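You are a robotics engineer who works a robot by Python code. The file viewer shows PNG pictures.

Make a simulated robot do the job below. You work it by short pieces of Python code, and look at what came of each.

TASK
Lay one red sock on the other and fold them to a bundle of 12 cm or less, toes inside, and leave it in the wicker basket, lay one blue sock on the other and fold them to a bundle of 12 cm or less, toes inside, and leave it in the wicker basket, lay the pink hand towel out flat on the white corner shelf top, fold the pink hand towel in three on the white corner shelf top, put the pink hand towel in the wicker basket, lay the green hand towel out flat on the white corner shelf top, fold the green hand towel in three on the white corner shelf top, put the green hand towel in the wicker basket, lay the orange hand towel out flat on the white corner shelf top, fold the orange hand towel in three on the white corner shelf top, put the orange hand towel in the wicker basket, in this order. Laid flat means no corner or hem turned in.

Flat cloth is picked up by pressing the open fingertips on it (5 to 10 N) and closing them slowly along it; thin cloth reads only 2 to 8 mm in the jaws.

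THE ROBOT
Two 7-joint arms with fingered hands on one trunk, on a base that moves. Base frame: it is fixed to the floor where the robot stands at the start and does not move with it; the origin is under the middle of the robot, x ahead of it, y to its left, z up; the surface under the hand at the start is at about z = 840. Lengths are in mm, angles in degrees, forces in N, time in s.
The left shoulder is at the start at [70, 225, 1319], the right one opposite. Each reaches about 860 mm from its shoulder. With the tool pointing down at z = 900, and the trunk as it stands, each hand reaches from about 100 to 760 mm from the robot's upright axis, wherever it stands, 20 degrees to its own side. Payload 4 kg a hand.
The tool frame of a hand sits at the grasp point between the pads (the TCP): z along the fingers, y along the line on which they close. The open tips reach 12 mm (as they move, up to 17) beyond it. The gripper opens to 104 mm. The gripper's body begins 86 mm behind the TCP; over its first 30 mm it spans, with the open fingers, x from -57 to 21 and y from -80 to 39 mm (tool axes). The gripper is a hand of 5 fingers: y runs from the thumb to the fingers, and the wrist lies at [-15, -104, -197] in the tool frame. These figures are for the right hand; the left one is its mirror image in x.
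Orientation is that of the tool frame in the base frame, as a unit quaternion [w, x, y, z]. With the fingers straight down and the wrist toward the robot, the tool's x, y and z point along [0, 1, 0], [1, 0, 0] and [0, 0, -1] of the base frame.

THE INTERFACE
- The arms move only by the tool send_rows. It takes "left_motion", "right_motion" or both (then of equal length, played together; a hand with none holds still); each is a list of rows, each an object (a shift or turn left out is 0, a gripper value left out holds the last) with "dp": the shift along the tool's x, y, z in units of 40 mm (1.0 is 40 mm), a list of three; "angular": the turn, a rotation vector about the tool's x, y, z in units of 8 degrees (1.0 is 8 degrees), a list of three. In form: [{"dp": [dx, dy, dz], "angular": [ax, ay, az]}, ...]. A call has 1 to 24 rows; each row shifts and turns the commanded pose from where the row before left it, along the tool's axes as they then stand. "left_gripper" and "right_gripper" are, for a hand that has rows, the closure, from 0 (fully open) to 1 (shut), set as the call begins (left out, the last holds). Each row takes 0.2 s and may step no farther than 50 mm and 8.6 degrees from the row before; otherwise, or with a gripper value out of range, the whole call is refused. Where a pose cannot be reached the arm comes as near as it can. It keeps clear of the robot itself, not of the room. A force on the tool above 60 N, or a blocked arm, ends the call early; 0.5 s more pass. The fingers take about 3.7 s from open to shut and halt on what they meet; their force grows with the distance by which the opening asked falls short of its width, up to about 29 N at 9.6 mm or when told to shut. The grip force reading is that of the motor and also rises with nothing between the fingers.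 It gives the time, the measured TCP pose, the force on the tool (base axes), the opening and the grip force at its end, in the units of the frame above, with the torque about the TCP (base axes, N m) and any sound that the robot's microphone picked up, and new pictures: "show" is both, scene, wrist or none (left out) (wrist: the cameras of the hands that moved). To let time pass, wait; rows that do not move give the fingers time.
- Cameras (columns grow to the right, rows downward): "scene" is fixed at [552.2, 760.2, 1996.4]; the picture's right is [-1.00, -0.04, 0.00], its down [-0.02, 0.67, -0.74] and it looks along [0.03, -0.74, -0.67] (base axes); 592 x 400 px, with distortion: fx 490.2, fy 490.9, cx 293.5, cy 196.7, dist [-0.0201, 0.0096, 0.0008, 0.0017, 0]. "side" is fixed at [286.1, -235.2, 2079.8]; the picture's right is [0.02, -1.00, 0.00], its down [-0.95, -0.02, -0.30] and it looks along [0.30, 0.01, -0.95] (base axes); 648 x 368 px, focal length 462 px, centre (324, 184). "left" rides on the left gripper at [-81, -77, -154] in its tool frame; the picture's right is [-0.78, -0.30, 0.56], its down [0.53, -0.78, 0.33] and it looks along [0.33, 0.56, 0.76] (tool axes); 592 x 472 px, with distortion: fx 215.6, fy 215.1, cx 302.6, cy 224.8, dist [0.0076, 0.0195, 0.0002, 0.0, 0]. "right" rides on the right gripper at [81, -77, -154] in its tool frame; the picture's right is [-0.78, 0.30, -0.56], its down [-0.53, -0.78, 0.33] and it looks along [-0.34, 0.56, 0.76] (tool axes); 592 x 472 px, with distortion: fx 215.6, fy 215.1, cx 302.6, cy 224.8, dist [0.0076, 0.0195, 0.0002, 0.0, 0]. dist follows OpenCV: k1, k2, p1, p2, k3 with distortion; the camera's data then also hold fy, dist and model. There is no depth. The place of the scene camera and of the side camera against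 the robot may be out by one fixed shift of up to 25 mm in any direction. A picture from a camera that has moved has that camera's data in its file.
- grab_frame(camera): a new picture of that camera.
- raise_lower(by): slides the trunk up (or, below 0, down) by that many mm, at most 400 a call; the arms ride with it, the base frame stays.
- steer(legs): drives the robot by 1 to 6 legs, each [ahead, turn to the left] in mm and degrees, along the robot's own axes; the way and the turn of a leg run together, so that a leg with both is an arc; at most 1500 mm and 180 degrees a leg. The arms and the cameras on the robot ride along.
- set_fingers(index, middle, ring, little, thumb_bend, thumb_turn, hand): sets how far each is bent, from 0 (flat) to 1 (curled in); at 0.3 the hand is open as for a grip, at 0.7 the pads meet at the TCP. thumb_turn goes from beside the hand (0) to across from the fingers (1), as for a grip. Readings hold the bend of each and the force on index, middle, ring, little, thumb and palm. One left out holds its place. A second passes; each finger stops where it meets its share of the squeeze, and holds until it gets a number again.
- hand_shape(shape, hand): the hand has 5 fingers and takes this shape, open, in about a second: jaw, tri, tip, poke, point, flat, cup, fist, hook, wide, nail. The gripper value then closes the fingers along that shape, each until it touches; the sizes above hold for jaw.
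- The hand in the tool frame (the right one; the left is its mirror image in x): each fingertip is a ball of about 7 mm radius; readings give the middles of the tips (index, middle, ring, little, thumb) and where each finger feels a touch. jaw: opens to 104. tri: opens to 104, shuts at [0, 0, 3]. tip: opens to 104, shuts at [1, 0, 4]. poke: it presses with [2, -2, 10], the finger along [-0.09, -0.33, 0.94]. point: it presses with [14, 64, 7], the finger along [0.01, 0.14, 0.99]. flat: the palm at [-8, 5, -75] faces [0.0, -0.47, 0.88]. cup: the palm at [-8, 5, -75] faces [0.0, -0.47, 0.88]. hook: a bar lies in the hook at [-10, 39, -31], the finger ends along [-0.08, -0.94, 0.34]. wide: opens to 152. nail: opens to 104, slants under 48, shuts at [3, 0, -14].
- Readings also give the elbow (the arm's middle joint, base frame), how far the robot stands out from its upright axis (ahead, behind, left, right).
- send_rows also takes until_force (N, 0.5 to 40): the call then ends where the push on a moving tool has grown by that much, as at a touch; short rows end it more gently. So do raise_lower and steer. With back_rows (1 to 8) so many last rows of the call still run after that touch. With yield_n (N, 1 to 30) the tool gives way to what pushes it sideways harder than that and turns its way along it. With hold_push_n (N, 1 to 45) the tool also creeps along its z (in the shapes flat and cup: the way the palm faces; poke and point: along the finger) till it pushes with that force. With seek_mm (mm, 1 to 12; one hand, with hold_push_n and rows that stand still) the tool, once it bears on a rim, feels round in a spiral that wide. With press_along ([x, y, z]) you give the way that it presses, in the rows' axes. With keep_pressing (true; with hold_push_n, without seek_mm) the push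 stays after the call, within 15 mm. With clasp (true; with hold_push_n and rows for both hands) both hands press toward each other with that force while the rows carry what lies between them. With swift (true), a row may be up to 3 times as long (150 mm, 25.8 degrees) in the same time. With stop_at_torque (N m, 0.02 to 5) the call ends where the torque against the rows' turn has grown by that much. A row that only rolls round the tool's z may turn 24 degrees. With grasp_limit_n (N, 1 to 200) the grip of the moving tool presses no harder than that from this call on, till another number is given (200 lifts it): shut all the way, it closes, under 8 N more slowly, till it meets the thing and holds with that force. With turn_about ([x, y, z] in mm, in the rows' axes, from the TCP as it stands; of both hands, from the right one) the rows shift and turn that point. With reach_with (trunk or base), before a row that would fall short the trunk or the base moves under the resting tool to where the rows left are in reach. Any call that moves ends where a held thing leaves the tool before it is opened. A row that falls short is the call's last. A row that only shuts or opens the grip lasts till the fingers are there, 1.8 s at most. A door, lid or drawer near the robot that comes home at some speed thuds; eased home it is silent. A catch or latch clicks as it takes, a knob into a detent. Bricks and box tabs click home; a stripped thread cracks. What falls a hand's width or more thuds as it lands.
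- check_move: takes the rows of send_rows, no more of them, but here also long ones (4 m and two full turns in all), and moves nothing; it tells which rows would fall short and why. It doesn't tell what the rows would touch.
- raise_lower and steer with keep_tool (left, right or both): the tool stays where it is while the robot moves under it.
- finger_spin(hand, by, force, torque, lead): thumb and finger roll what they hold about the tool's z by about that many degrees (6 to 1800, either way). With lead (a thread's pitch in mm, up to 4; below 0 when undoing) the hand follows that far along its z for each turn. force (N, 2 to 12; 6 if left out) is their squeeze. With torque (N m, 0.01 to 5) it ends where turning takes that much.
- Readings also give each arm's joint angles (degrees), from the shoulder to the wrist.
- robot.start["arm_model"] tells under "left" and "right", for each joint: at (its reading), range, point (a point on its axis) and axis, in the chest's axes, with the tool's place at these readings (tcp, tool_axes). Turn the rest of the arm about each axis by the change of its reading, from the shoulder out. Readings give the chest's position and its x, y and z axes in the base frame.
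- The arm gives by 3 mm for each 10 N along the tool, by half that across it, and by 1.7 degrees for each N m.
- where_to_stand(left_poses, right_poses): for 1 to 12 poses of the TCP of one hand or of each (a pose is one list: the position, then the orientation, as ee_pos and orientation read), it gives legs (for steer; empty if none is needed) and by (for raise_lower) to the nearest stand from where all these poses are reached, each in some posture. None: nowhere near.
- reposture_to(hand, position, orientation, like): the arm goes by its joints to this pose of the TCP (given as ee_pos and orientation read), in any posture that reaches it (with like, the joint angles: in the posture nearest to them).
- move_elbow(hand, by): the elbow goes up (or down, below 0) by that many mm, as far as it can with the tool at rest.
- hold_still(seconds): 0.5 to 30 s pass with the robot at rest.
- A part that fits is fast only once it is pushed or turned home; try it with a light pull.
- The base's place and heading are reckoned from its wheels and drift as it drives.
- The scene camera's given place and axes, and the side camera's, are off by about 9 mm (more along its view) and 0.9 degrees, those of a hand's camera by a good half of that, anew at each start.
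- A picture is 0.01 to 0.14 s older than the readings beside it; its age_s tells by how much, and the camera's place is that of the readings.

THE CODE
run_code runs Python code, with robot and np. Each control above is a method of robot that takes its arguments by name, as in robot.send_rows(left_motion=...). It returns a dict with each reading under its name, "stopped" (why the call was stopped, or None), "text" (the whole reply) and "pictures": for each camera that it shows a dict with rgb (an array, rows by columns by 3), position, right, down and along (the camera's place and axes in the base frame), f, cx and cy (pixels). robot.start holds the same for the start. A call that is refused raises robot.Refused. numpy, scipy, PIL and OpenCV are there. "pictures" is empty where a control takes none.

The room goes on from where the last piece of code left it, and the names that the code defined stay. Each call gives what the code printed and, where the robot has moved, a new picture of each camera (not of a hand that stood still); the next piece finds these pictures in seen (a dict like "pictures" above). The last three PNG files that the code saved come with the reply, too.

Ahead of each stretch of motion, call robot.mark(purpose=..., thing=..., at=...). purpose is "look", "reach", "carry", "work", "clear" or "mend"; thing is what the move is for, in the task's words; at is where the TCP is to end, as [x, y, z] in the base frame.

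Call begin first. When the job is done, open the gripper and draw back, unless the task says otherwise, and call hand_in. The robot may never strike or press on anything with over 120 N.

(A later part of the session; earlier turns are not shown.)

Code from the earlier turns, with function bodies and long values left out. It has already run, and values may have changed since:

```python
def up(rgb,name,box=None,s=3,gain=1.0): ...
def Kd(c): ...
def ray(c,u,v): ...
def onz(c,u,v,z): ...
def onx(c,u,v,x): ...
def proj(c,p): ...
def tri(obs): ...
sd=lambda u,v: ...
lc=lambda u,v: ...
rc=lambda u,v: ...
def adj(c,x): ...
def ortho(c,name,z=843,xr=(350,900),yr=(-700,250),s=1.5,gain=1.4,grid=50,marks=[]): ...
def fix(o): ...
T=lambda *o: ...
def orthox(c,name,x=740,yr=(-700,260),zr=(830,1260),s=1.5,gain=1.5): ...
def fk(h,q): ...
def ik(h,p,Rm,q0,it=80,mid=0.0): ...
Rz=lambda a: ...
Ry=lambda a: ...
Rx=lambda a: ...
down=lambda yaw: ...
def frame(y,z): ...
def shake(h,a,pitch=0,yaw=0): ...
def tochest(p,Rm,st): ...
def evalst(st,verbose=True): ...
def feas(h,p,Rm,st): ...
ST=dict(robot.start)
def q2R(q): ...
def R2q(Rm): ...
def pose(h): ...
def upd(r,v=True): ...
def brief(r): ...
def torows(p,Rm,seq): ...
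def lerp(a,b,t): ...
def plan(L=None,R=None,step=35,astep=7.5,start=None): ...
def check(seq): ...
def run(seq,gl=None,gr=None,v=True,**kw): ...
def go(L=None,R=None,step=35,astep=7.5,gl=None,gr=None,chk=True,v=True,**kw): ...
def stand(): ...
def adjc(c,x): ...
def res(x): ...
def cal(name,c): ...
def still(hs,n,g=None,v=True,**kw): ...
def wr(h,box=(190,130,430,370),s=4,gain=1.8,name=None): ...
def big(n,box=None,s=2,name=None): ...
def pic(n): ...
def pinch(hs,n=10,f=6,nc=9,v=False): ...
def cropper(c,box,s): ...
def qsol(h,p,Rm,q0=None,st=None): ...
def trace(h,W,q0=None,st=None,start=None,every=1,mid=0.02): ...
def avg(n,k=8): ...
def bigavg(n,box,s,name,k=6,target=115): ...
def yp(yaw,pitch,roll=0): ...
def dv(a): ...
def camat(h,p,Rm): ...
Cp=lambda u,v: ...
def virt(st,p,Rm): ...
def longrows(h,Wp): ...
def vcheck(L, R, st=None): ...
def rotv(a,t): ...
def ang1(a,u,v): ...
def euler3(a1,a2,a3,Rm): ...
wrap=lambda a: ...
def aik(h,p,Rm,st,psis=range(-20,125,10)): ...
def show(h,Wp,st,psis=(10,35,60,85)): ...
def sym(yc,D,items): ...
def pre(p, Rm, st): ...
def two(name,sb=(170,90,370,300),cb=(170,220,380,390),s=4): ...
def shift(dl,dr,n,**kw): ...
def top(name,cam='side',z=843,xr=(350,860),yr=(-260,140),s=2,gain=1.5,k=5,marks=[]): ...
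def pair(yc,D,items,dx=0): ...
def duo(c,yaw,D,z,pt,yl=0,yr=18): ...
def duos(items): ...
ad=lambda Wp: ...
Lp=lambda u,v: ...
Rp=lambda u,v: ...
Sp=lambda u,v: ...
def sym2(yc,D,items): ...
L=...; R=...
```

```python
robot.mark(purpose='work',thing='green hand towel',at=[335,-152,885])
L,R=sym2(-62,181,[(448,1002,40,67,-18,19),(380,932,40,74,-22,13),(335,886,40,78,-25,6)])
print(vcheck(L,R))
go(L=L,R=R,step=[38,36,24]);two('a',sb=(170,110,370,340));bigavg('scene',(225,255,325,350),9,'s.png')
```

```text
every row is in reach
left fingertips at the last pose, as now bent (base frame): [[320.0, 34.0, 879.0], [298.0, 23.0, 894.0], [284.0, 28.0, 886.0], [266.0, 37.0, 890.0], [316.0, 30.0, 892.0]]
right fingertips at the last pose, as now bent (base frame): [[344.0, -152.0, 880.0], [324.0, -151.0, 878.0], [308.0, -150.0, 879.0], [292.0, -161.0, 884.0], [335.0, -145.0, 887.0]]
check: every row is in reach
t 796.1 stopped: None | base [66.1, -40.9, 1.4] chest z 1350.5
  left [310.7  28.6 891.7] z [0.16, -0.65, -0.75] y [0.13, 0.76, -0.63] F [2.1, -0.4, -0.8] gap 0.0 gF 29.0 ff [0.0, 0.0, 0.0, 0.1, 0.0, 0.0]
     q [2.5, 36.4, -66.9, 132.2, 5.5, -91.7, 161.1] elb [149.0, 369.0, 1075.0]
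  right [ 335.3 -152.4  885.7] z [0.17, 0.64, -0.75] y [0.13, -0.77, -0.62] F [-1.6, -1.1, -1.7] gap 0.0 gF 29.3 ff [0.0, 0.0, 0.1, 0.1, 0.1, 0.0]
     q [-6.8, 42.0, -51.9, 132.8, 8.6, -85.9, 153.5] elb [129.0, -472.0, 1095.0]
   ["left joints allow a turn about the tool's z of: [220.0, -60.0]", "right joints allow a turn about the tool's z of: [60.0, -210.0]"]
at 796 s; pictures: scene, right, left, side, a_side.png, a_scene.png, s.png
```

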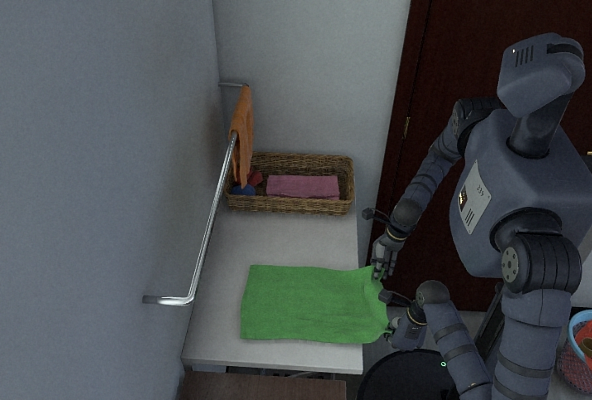

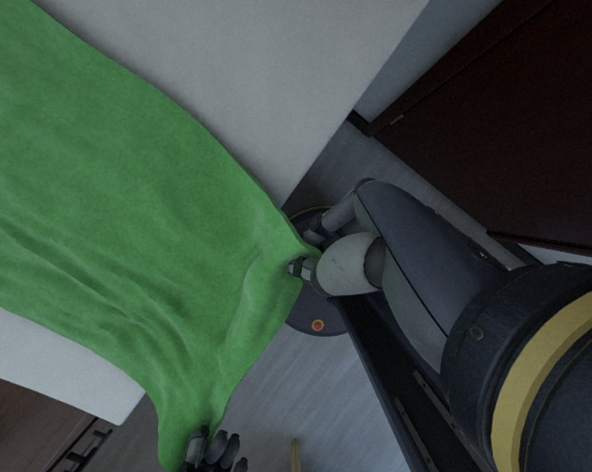

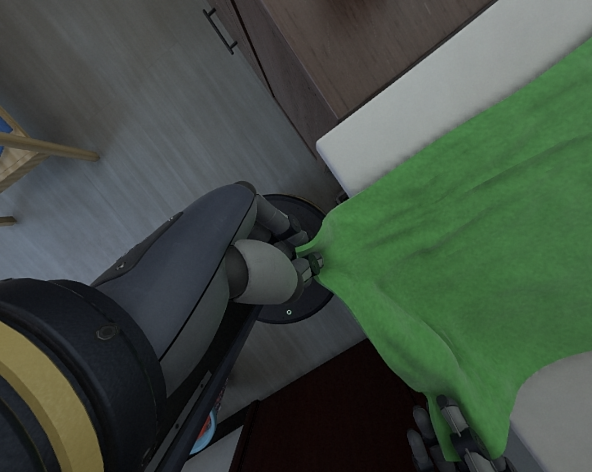

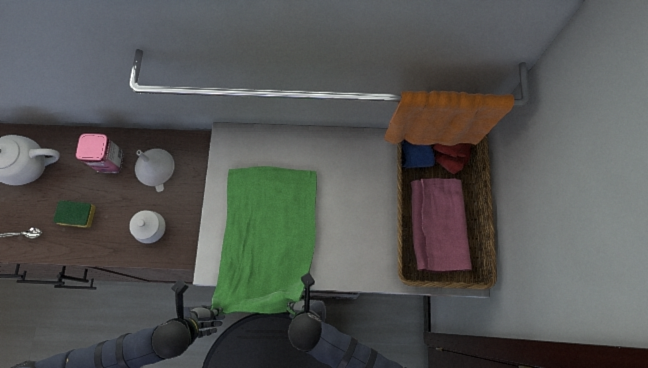

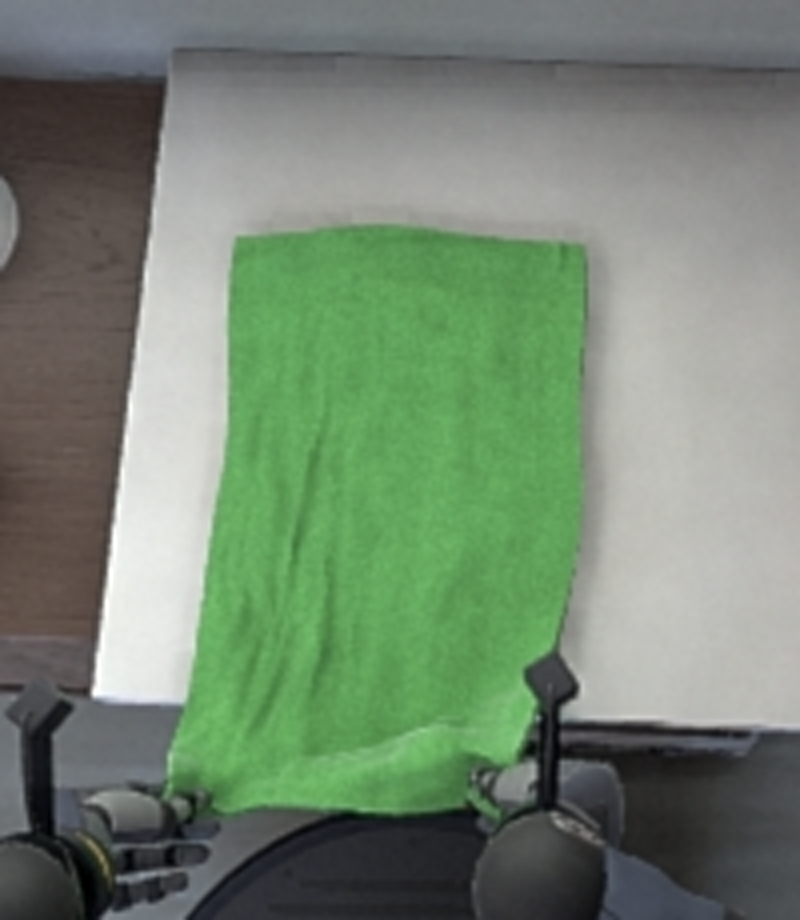

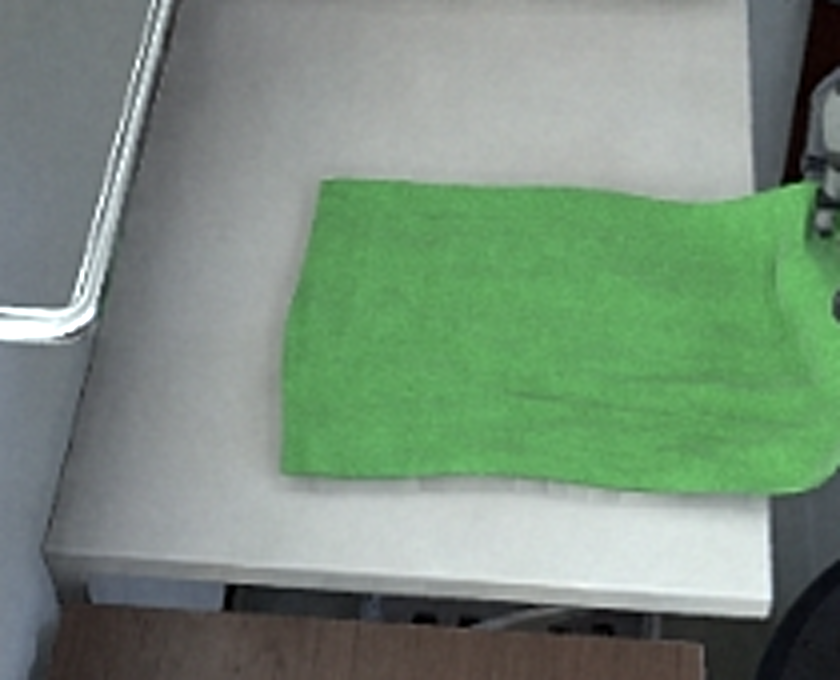

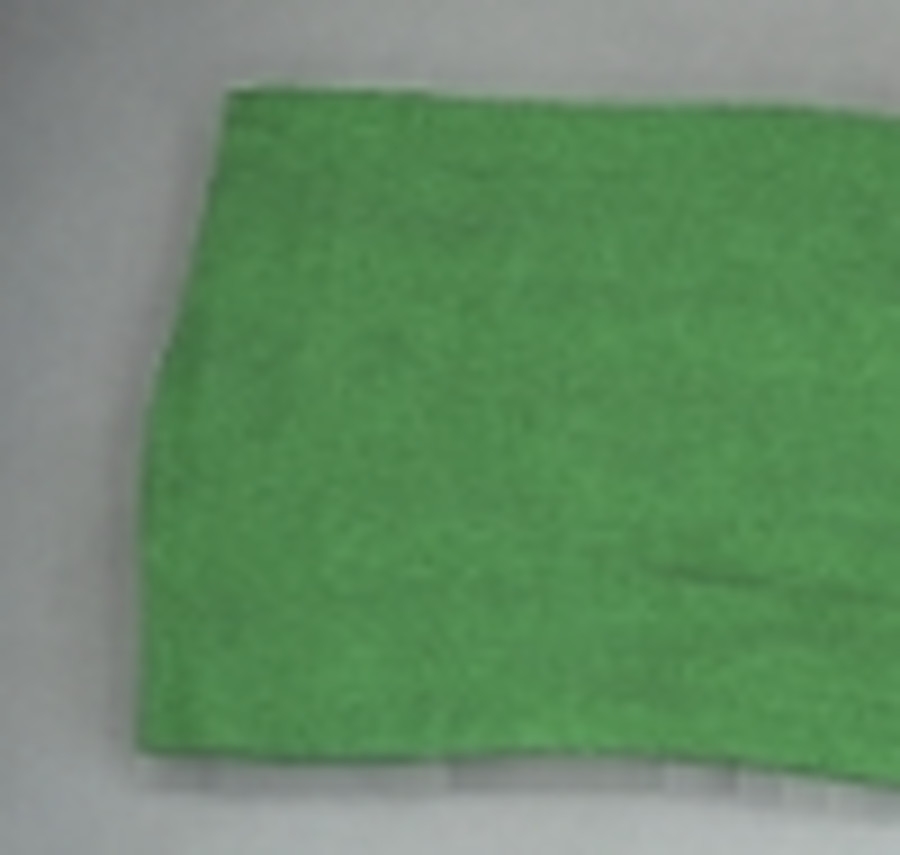

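```python
bigavg('left',(270,170,530,472),3,'l.png')
bigavg('right',(130,170,360,472),3,'r.png')
bigavg('scene',(335,245,435,360),8,'s.png')
```

```text
at 796 s; pictures: l.png, r.png, s.png
```

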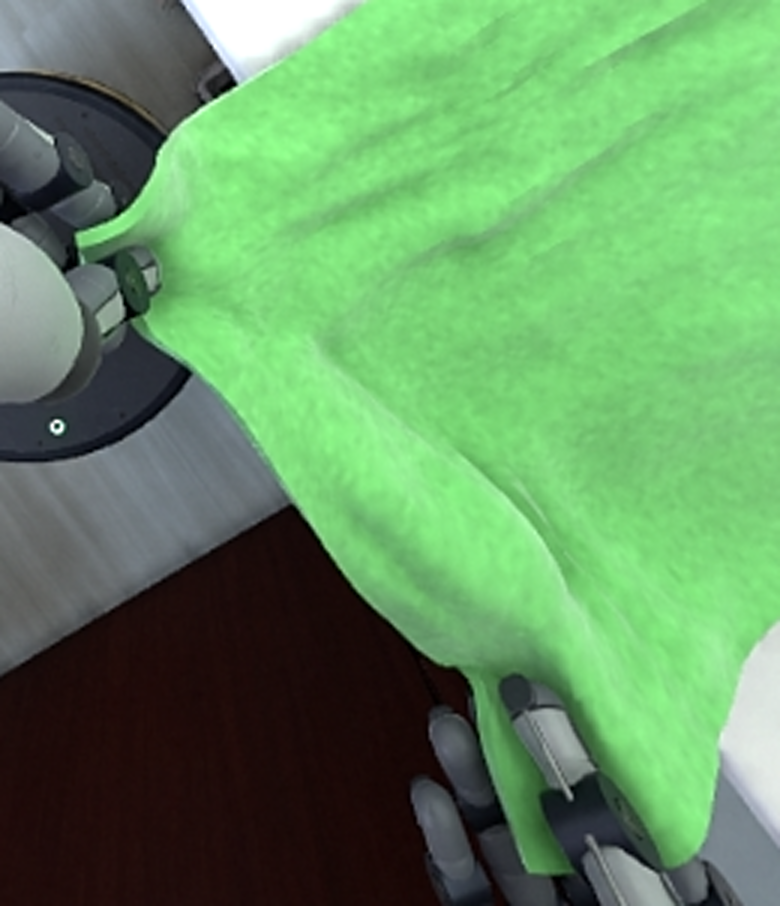

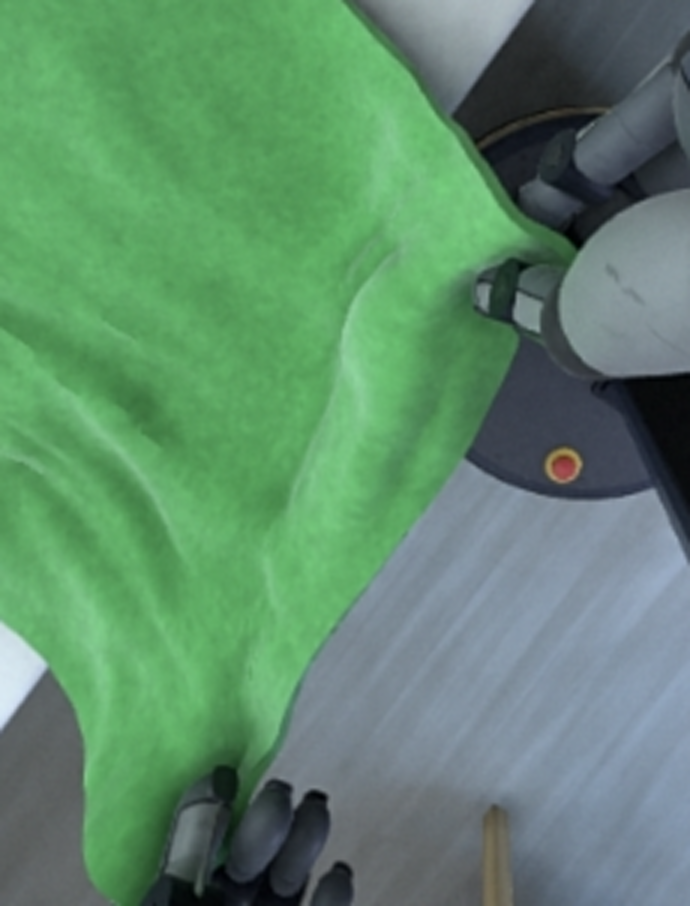

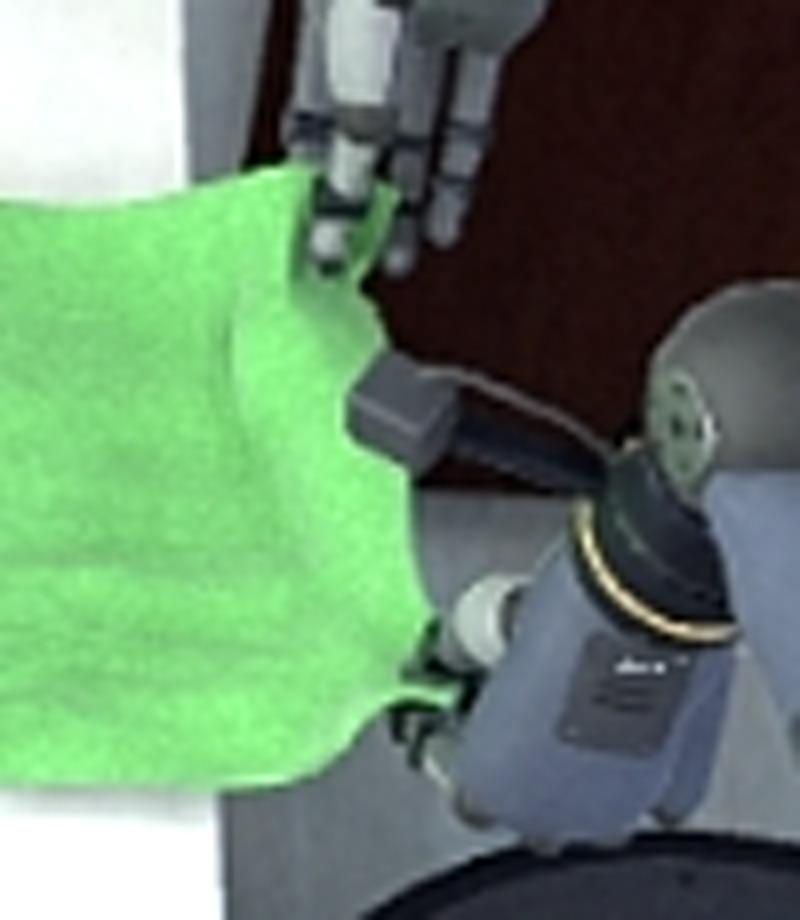

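```python
robot.mark(purpose='clear',thing='green hand towel',at=[335,-190,890])
L,R=sym2(-68,181,[(335,876,40,78,-24,2)])
go(L=L,R=R,step=14,v=False)
still(['left','right'],4,.72,v=False)
L,R=sym2(-68,181+60,[(335,890,40,76,-20,0)])
go(L=L,R=R,step=14);two('a',sb=(170,110,370,340));top('a.png',xr=(280,860))
```

```text
check: every row is in reach
check: every row is in reach
t 801.0 stopped: None | base [66.1, -40.9, 1.4] chest z 1350.8
  left [315.3  52.4 890.2] z [0.18, -0.65, -0.74] y [0.16, 0.76, -0.63] F [2.5, -0.2, -1.3] gap 30.8 gF 0.0 ff [0.0, 0.0, 0.0, 0.1, 0.0, 0.0]
     q [-6.3, 38.2, -57.0, 133.3, 3.1, -87.7, 153.3] elb [110.0, 378.0, 1082.0]
  right [ 335.3 -188.7  889.9] z [0.19, 0.64, -0.75] y [0.16, -0.77, -0.62] F [-1.8, -1.3, -1.6] gap 30.3 gF 0.0 ff [0.0, 0.0, 0.0, 0.1, 0.0, 0.1]
     q [-10.1, 50.3, -48.5, 134.8, 10.4, -78.8, 153.9] elb [122.0, -507.0, 1130.0]
   ["left joints allow a turn about the tool's z of: [220.0, -60.0]", "right joints allow a turn about the tool's z of: [70.0, -110.0]"]
at 801 s; pictures: scene, right, left, side, a_side.png, a_scene.png, a.png
```

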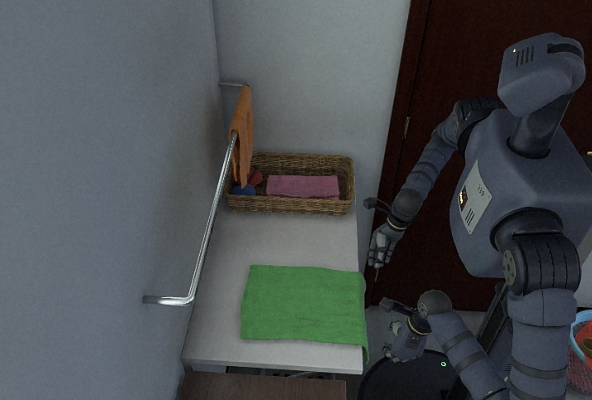

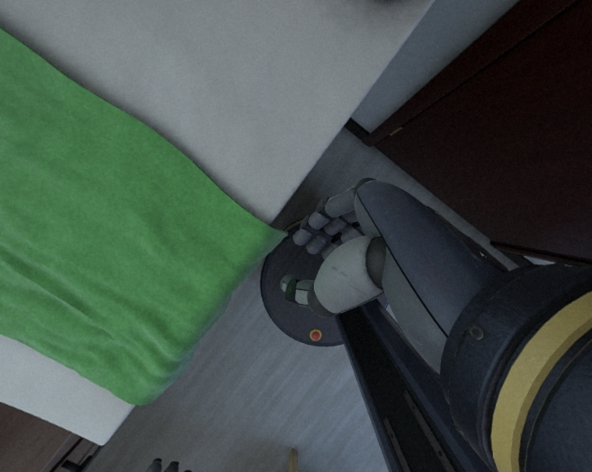

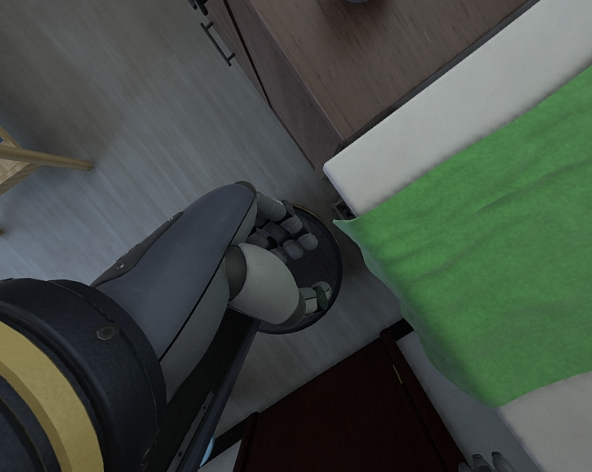

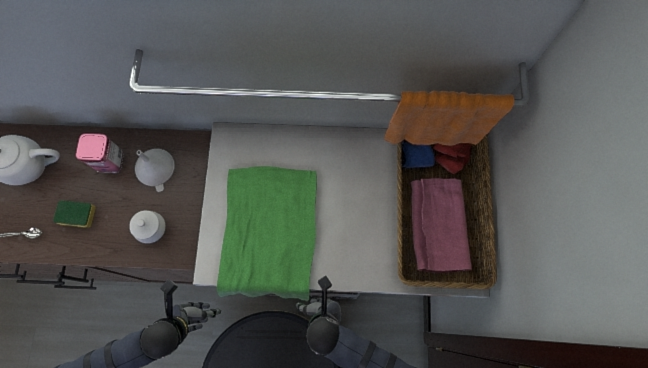

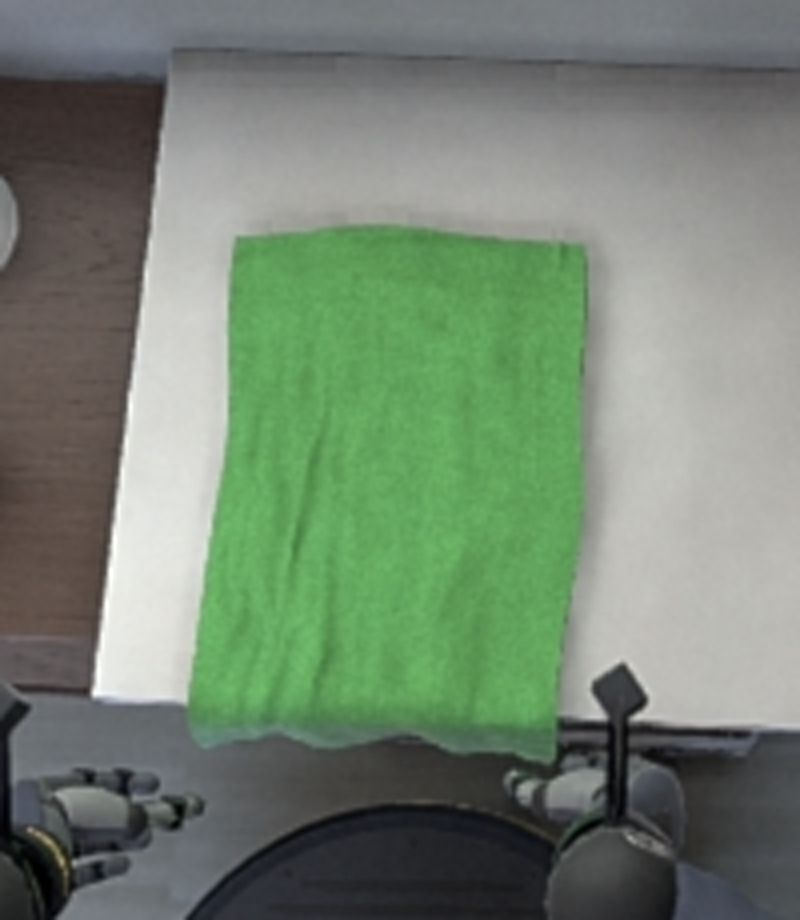

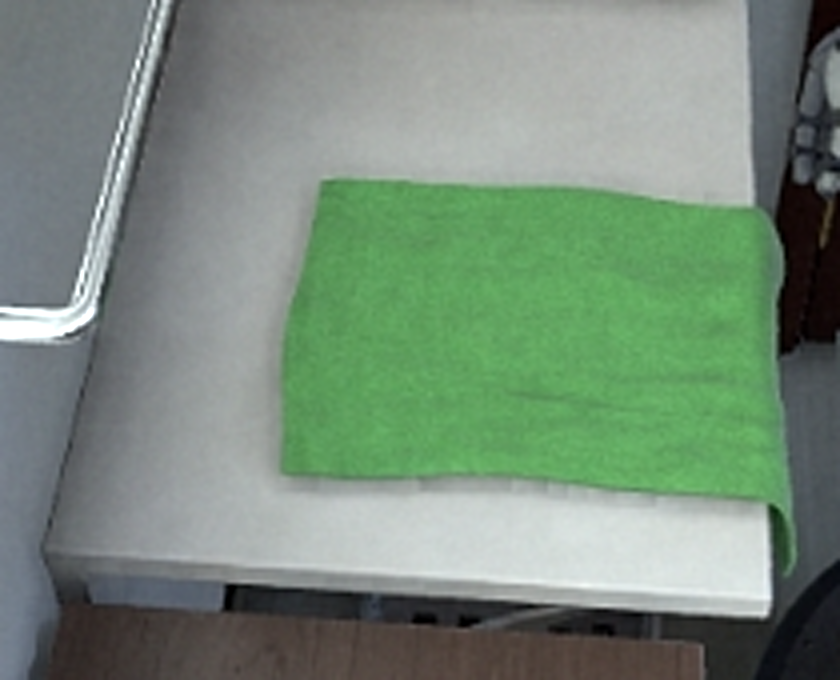

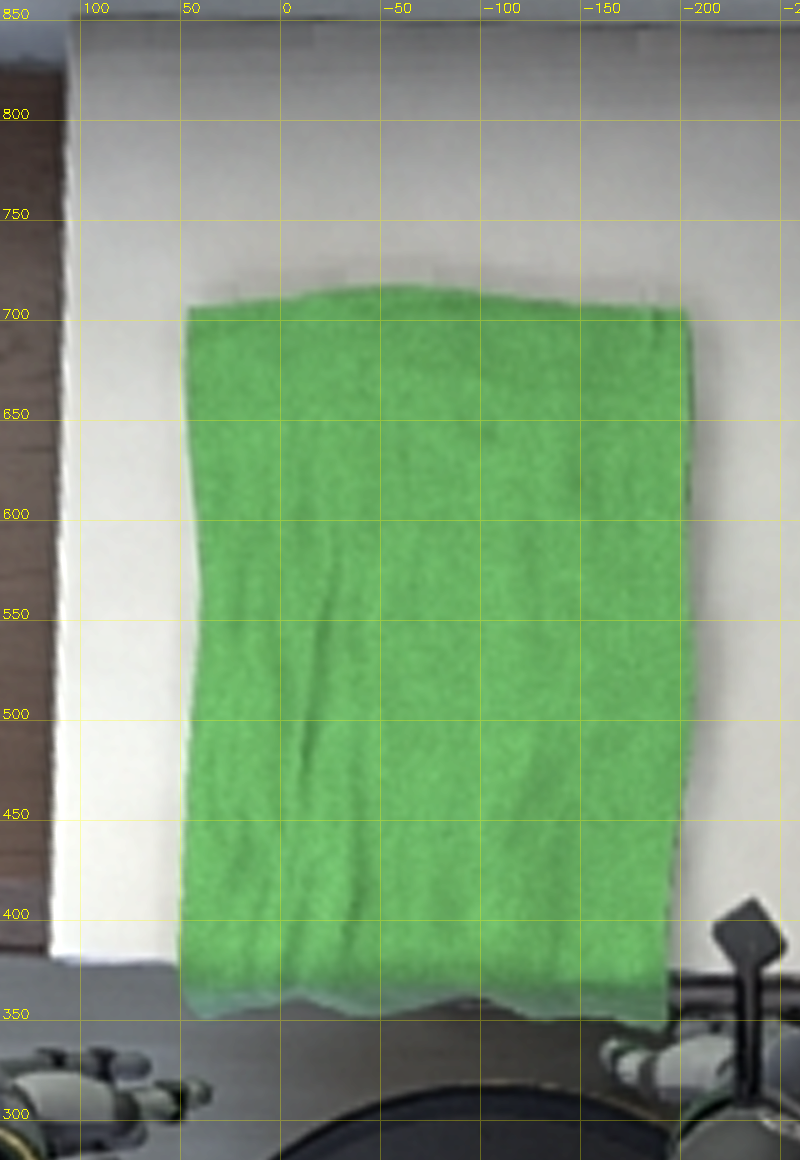

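```python
robot.mark(purpose='reach',thing='green hand towel',at=[680,-163,868])
L=[((420,50,935),yp(-62,12)),((580,26,915),yp(-22,-25)),((680,18,868),yp(-14,-35))]
R=[((420,-192,935),yp(62,12)),((580,-171,915),yp(22,-25)),((680,-163,868),yp(14,-35))]
print(vcheck(L,R))
go(L=L,R=R,step=[35,40,26],gl=.85,gr=.85)
print(ST['left_fingertips'],ST['right_fingertips'])
two('a')
```

```text
every row is in reach
left fingertips at the last pose, as now bent (base frame): [[698.0, 10.0, 877.0], [702.0, 27.0, 877.0], [704.0, 44.0, 880.0], [703.0, 59.0, 891.0], [663.0, 25.0, 852.0]]
right fingertips at the last pose, as now bent (base frame): [[698.0, -153.0, 877.0], [702.0, -170.0, 877.0], [704.0, -187.0, 880.0], [702.0, -203.0, 892.0], [664.0, -168.0, 852.0]]
check: every row is in reach
t 808.6 stopped: None | base [66.0, -40.9, 1.4] chest z 1350.6
  left [679.9  19.1 869.1] z [0.56, -0.14, -0.82] y [0.79, -0.19, 0.58] F [2.2, 1.7, -1.6] gap 17.0 gF 0.2 ff [0.0, 0.0, 0.1, 0.1, 0.0, 0.1]
     q [18.5, 14.5, -46.7, 74.8, -48.0, -23.9, 77.9] elb [247.0, 258.0, 1049.0]
  right [ 679.5 -164.9  867.9] z [0.56, 0.13, -0.82] y [0.79, 0.2, 0.58] F [-0.3, -4.1, -1.6] gap 14.8 gF 0.0 ff [0.0, 0.0, 0.1, 0.1, 0.0, 0.1]
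     q [10.3, 18.5, -31.2, 79.6, -36.2, -14.8, 60.3] elb [217.0, -356.0, 1042.0]
   ["left joints allow a turn about the tool's z of: [310.0, -50.0]", "right joints allow a turn about the tool's z of: [40.0, -300.0]"]
[[-6.6, 15.6, 4.6], [10.3, 15.3, 4.2], [28.6, 15.2, -0.4], [42.4, 17.6, -11.8], [-0.3, -15.8, 3.6]] [[5.7, 15.1, 4.5], [-11.5, 15.2, 4.8], [-27.7, 15.1, -0.1], [-42.6, 17.9, -13.2], [-0.7, -14.9, 2.5]]
at 809 s; pictures: scene, right, left, side, a_side.png, a_scene.png
```

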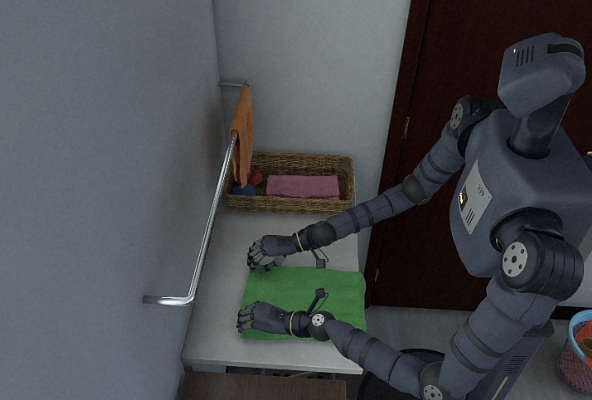

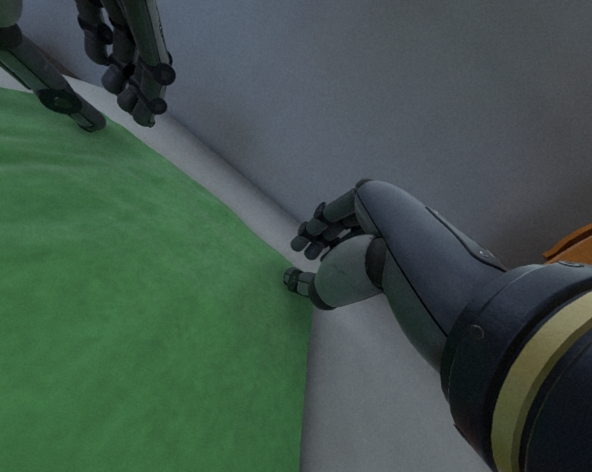

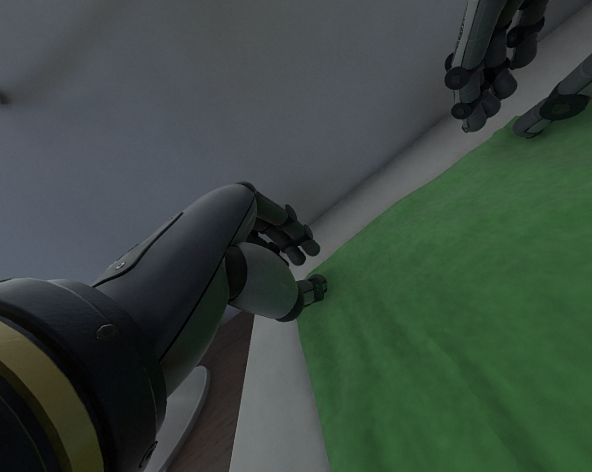

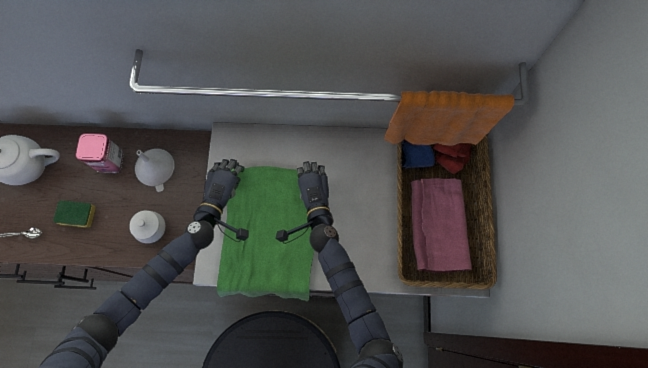

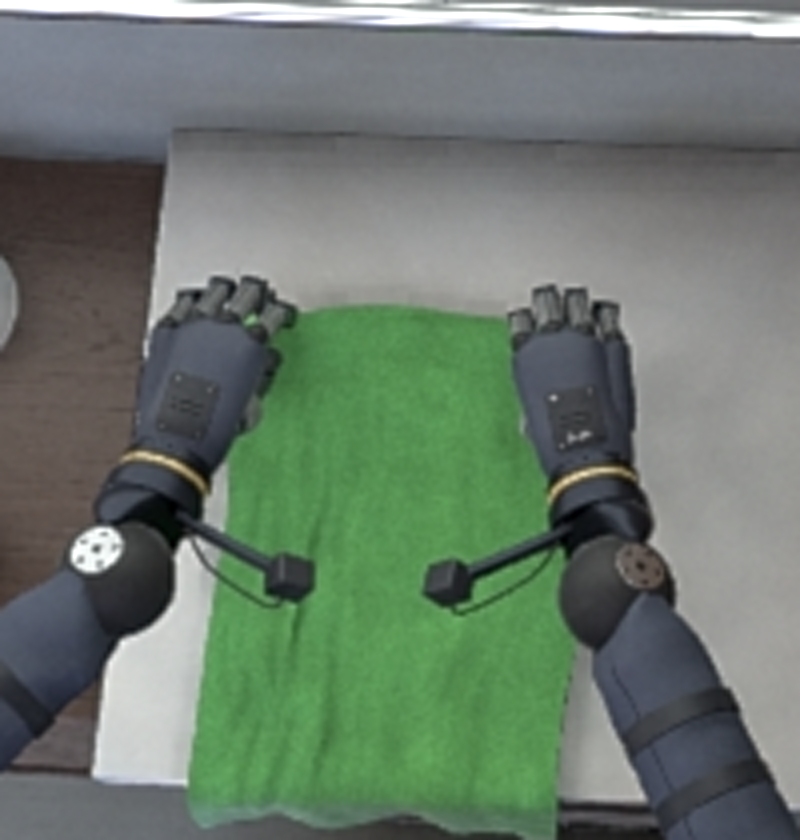

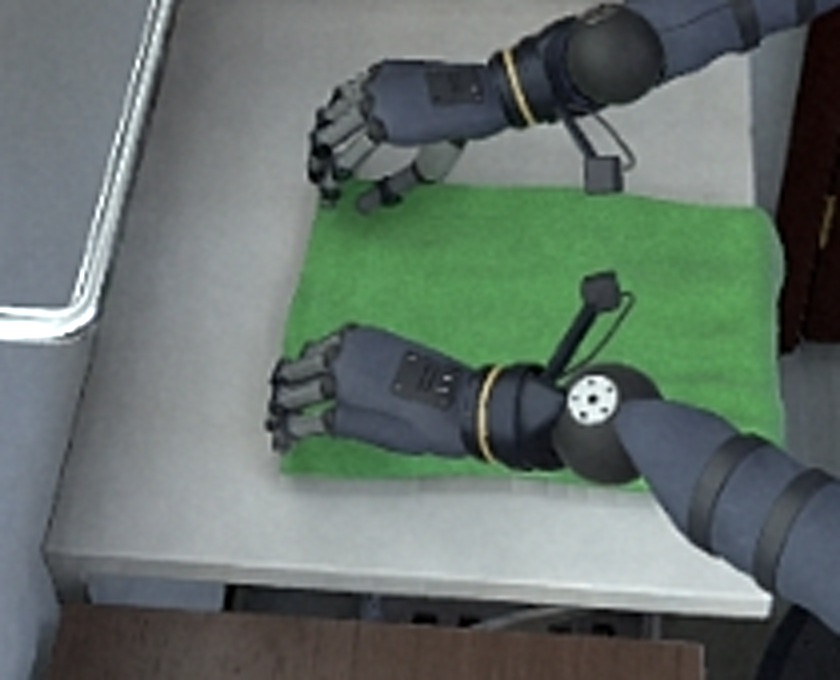

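```python
robot.mark(purpose='work',thing='green hand towel',at=[790,-163,857])
still(['left','right'],6,.85,hold_push_n=5,press_along=[0,-0.574,0.819])
print(ST['left_contact_force'],ST['right_contact_force'])
```

```text
t 810.3 stopped: None | base [66.0, -40.9, 1.4] chest z 1350.6
  left [678.5  19.4 859.9] z [0.56, -0.14, -0.81] y [0.79, -0.19, 0.58] F [-0.2, 0.5, 4.3] gap 15.6 gF 0.1 ff [0.0, 0.0, 0.0, 0.0, 0.0, 0.0]
     q [17.6, 13.1, -44.9, 72.6, -52.0, -21.9, 80.1] elb [244.0, 250.0, 1046.0]
  right [ 678.7 -164.3  859.9] z [0.56, 0.13, -0.82] y [0.79, 0.2, 0.58] F [-0.8, -4.0, 4.7] gap 14.8 gF 0.2 ff [0.0, 0.0, 0.0, 0.1, 0.0, 0.0]
     q [9.7, 16.7, -29.3, 77.5, -38.3, -12.6, 60.3] elb [215.0, -347.0, 1039.0]
   ["left joints allow a turn about the tool's z of: [310.0, -50.0]", "right joints allow a turn about the tool's z of: [30.0, -300.0]"]
[-0.2, 0.5, 4.3] [-0.8, -4.0, 4.7]
at 810 s; pictures: scene, right, left, side
```

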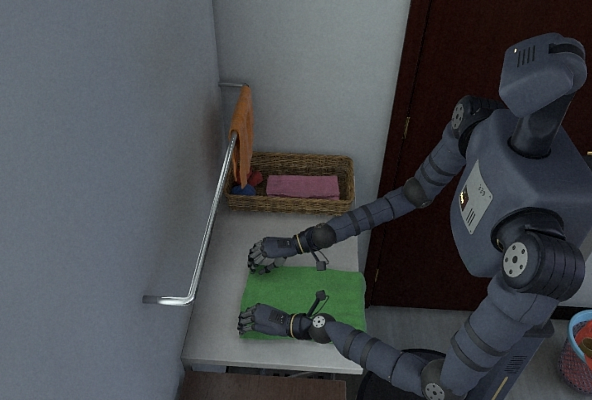

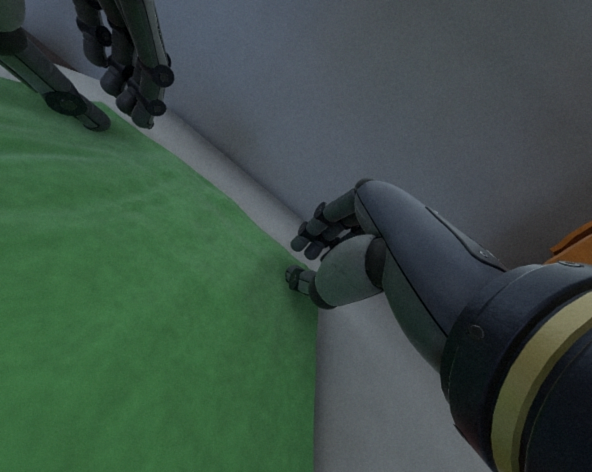

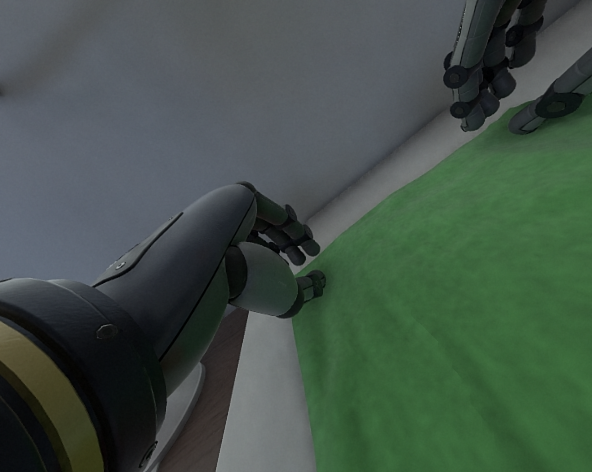

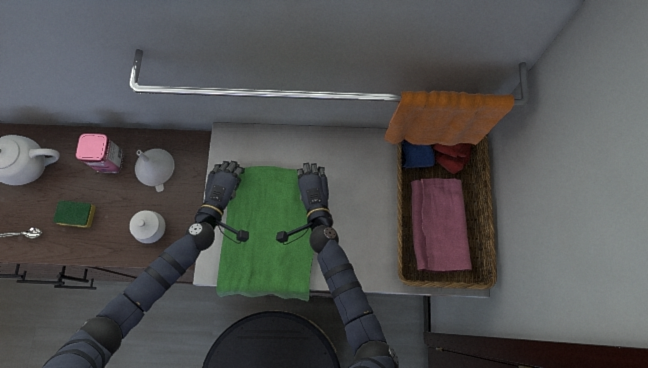

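```python
shift((100,0,0),(100,0,0),10)
top('a.png',xr=(320,880));two('b')
```

```text
t 812.8 stopped: None | base [66.1, -40.9, 1.4] chest z 1350.9
  left [779.4  18.4 861.5] z [0.56, -0.14, -0.81] y [0.79, -0.19, 0.58] F [-1.0, -1.1, 9.5] gap 17.7 gF 0.0 ff [0.0, 0.1, 0.1, 0.1, 0.0, 0.1]
     q [33.1, 1.2, -37.1, 41.7, -82.5, -9.0, 107.1] elb [327.0, 186.0, 1083.0]
  right [ 777.1 -164.1  861.9] z [0.56, 0.14, -0.82] y [0.79, 0.2, 0.58] F [-2.1, -3.0, 5.1] gap 13.9 gF 0.1 ff [0.0, 0.1, 0.1, 0.0, 0.0, 0.1]
     q [27.2, 9.0, -27.2, 51.1, -38.3, -2.8, 59.3] elb [309.0, -302.0, 1068.0]
   ["left joints allow a turn about the tool's z of: [10.0, -40.0]", "right joints allow a turn about the tool's z of: [20.0, -70.0]"]
at 813 s; pictures: scene, right, left, side, a.png, b_side.png, b_scene.png
```

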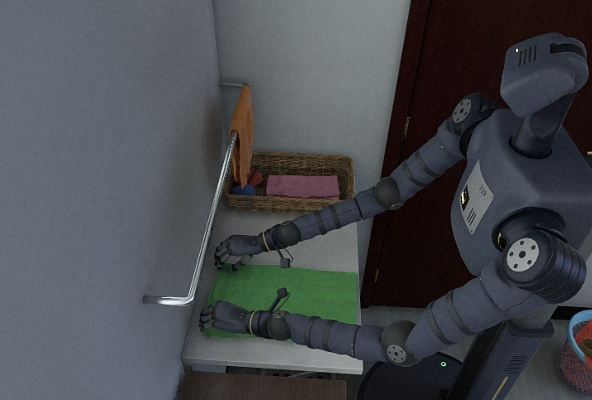

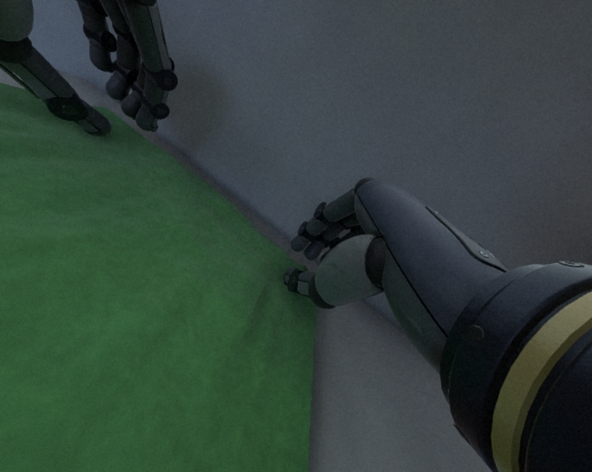

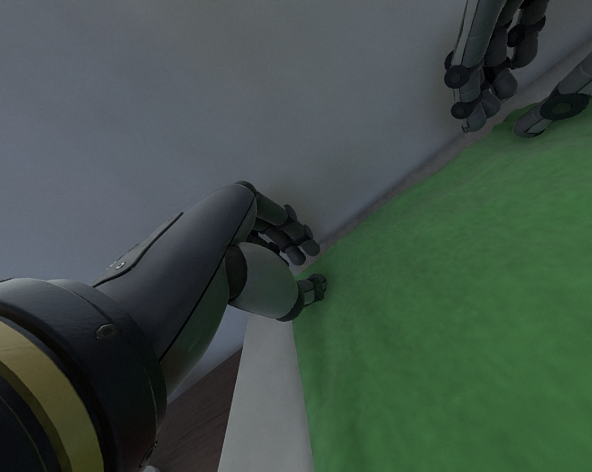

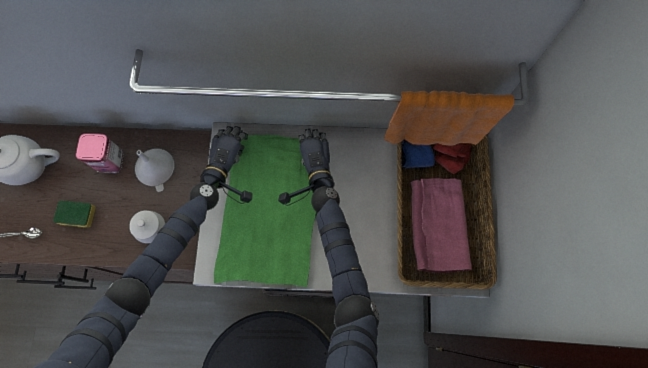

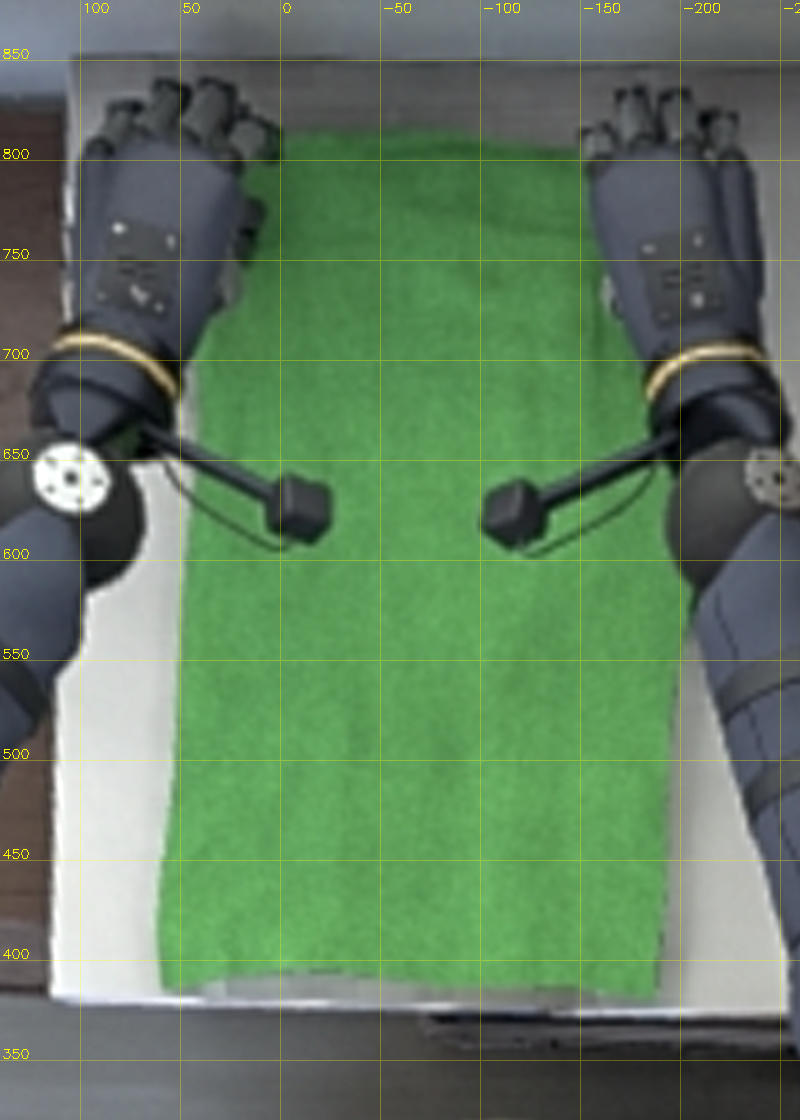

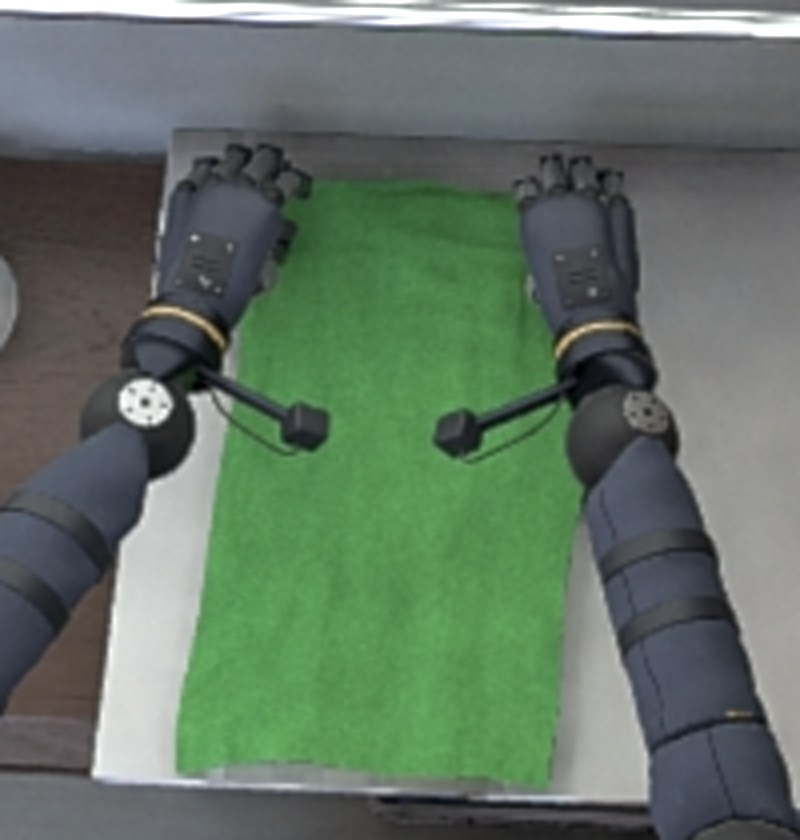

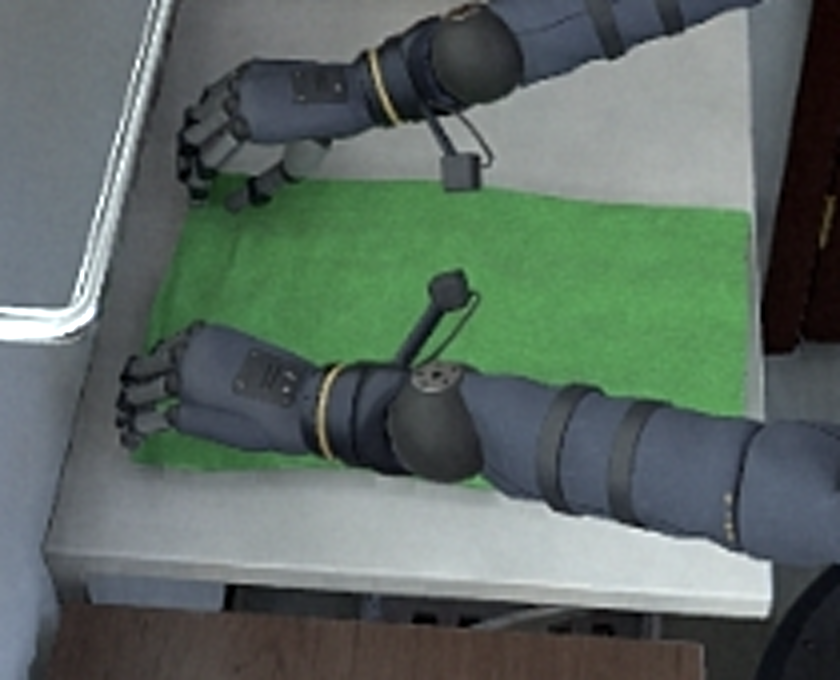

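```python
shift((15,0,0),(19,0,0),2)
robot.mark(purpose='clear',thing='green hand towel',at=[440,-165,940])
pl=pose('left')[0];pr=pose('right')[0]
L=[((pl[0]-2,pl[1],880),yp(-14,-35)),((700,26,915),yp(-14,-28)),((440,42,940),yp(-15,0))]
R=[((pr[0]-2,pr[1],880),yp(14,-35)),((700,-164,915),yp(14,-28)),((440,-164,940),yp(15,0))]
print(vcheck(L,R))
go(L=L,R=R,step=[12,40,45],gl=.66,gr=.66,v=False)
upd(robot.hold_still(seconds=1.0))
top('a.png',xr=(320,880));two('b')
```

```text
t 813.7 stopped: None | base [66.1, -40.9, 1.4] chest z 1350.9
  left [794.7  17.8 862.3] z [0.56, -0.14, -0.81] y [0.79, -0.19, 0.58] F [-1.2, -0.2, 10.2] gap 16.3 gF 0.1 ff [0.1, 0.0, 0.0, 0.0, 0.0, 0.1]
     q [38.3, 0.7, -44.1, 34.2, -94.1, -10.9, 126.4] elb [349.0, 182.0, 1101.0]
  right [ 796.4 -163.9  861.9] z [0.56, 0.14, -0.82] y [0.79, 0.2, 0.58] F [-2.4, -2.2, 6.0] gap 15.1 gF 0.0 ff [0.0, 0.0, 0.0, 0.0, 0.1, 0.1]
     q [31.0, 5.9, -23.1, 43.4, -40.4, 1.1, 57.3] elb [328.0, -285.0, 1078.0]
   ["left joints allow a turn about the tool's z of: [20.0, -40.0]", "right joints allow a turn about the tool's z of: [20.0, -50.0]"]
every row is in reach
left fingertips at the last pose, as now bent (base frame): [[453.0, 34.0, 931.0], [458.0, 50.0, 932.0], [462.0, 66.0, 936.0], [469.0, 80.0, 948.0], [426.0, 47.0, 933.0]]
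right fingertips at the last pose, as now bent (base frame): [[455.0, -155.0, 930.0], [459.0, -171.0, 930.0], [464.0, -188.0, 934.0], [471.0, -201.0, 947.0], [427.0, -168.0, 931.0]]
check: every row is in reach
t 817.6 stopped: None | base [66.1, -40.9, 1.4] chest z 1351.0
  left [440.5  43.2 935.9] z [-0.01, 0.0, -1.0] y [0.97, -0.26, -0.01] F [0.4, 1.1, 0.6] gap 36.7 gF 0.1 ff [0.0, 0.0, 0.0, 0.0, 0.0, 0.0]
     q [22.1, 37.2, -66.2, 127.4, 4.6, -79.3, 57.7] elb [240.0, 374.0, 1100.0]
  right [ 442.2 -164.4  934.8] z [0.0, -0.01, -1.0] y [0.97, 0.25, -0.0] F [-1.8, -4.2, 0.9] gap 34.9 gF 0.1 ff [0.1, 0.1, 0.0, 0.0, 0.1, 0.0]
     q [16.4, 46.9, -60.1, 130.7, 5.6, -73.4, 57.9] elb [224.0, -490.0, 1125.0]
at 818 s; pictures: scene, right, left, side, a.png, b_side.png, b_scene.png
```

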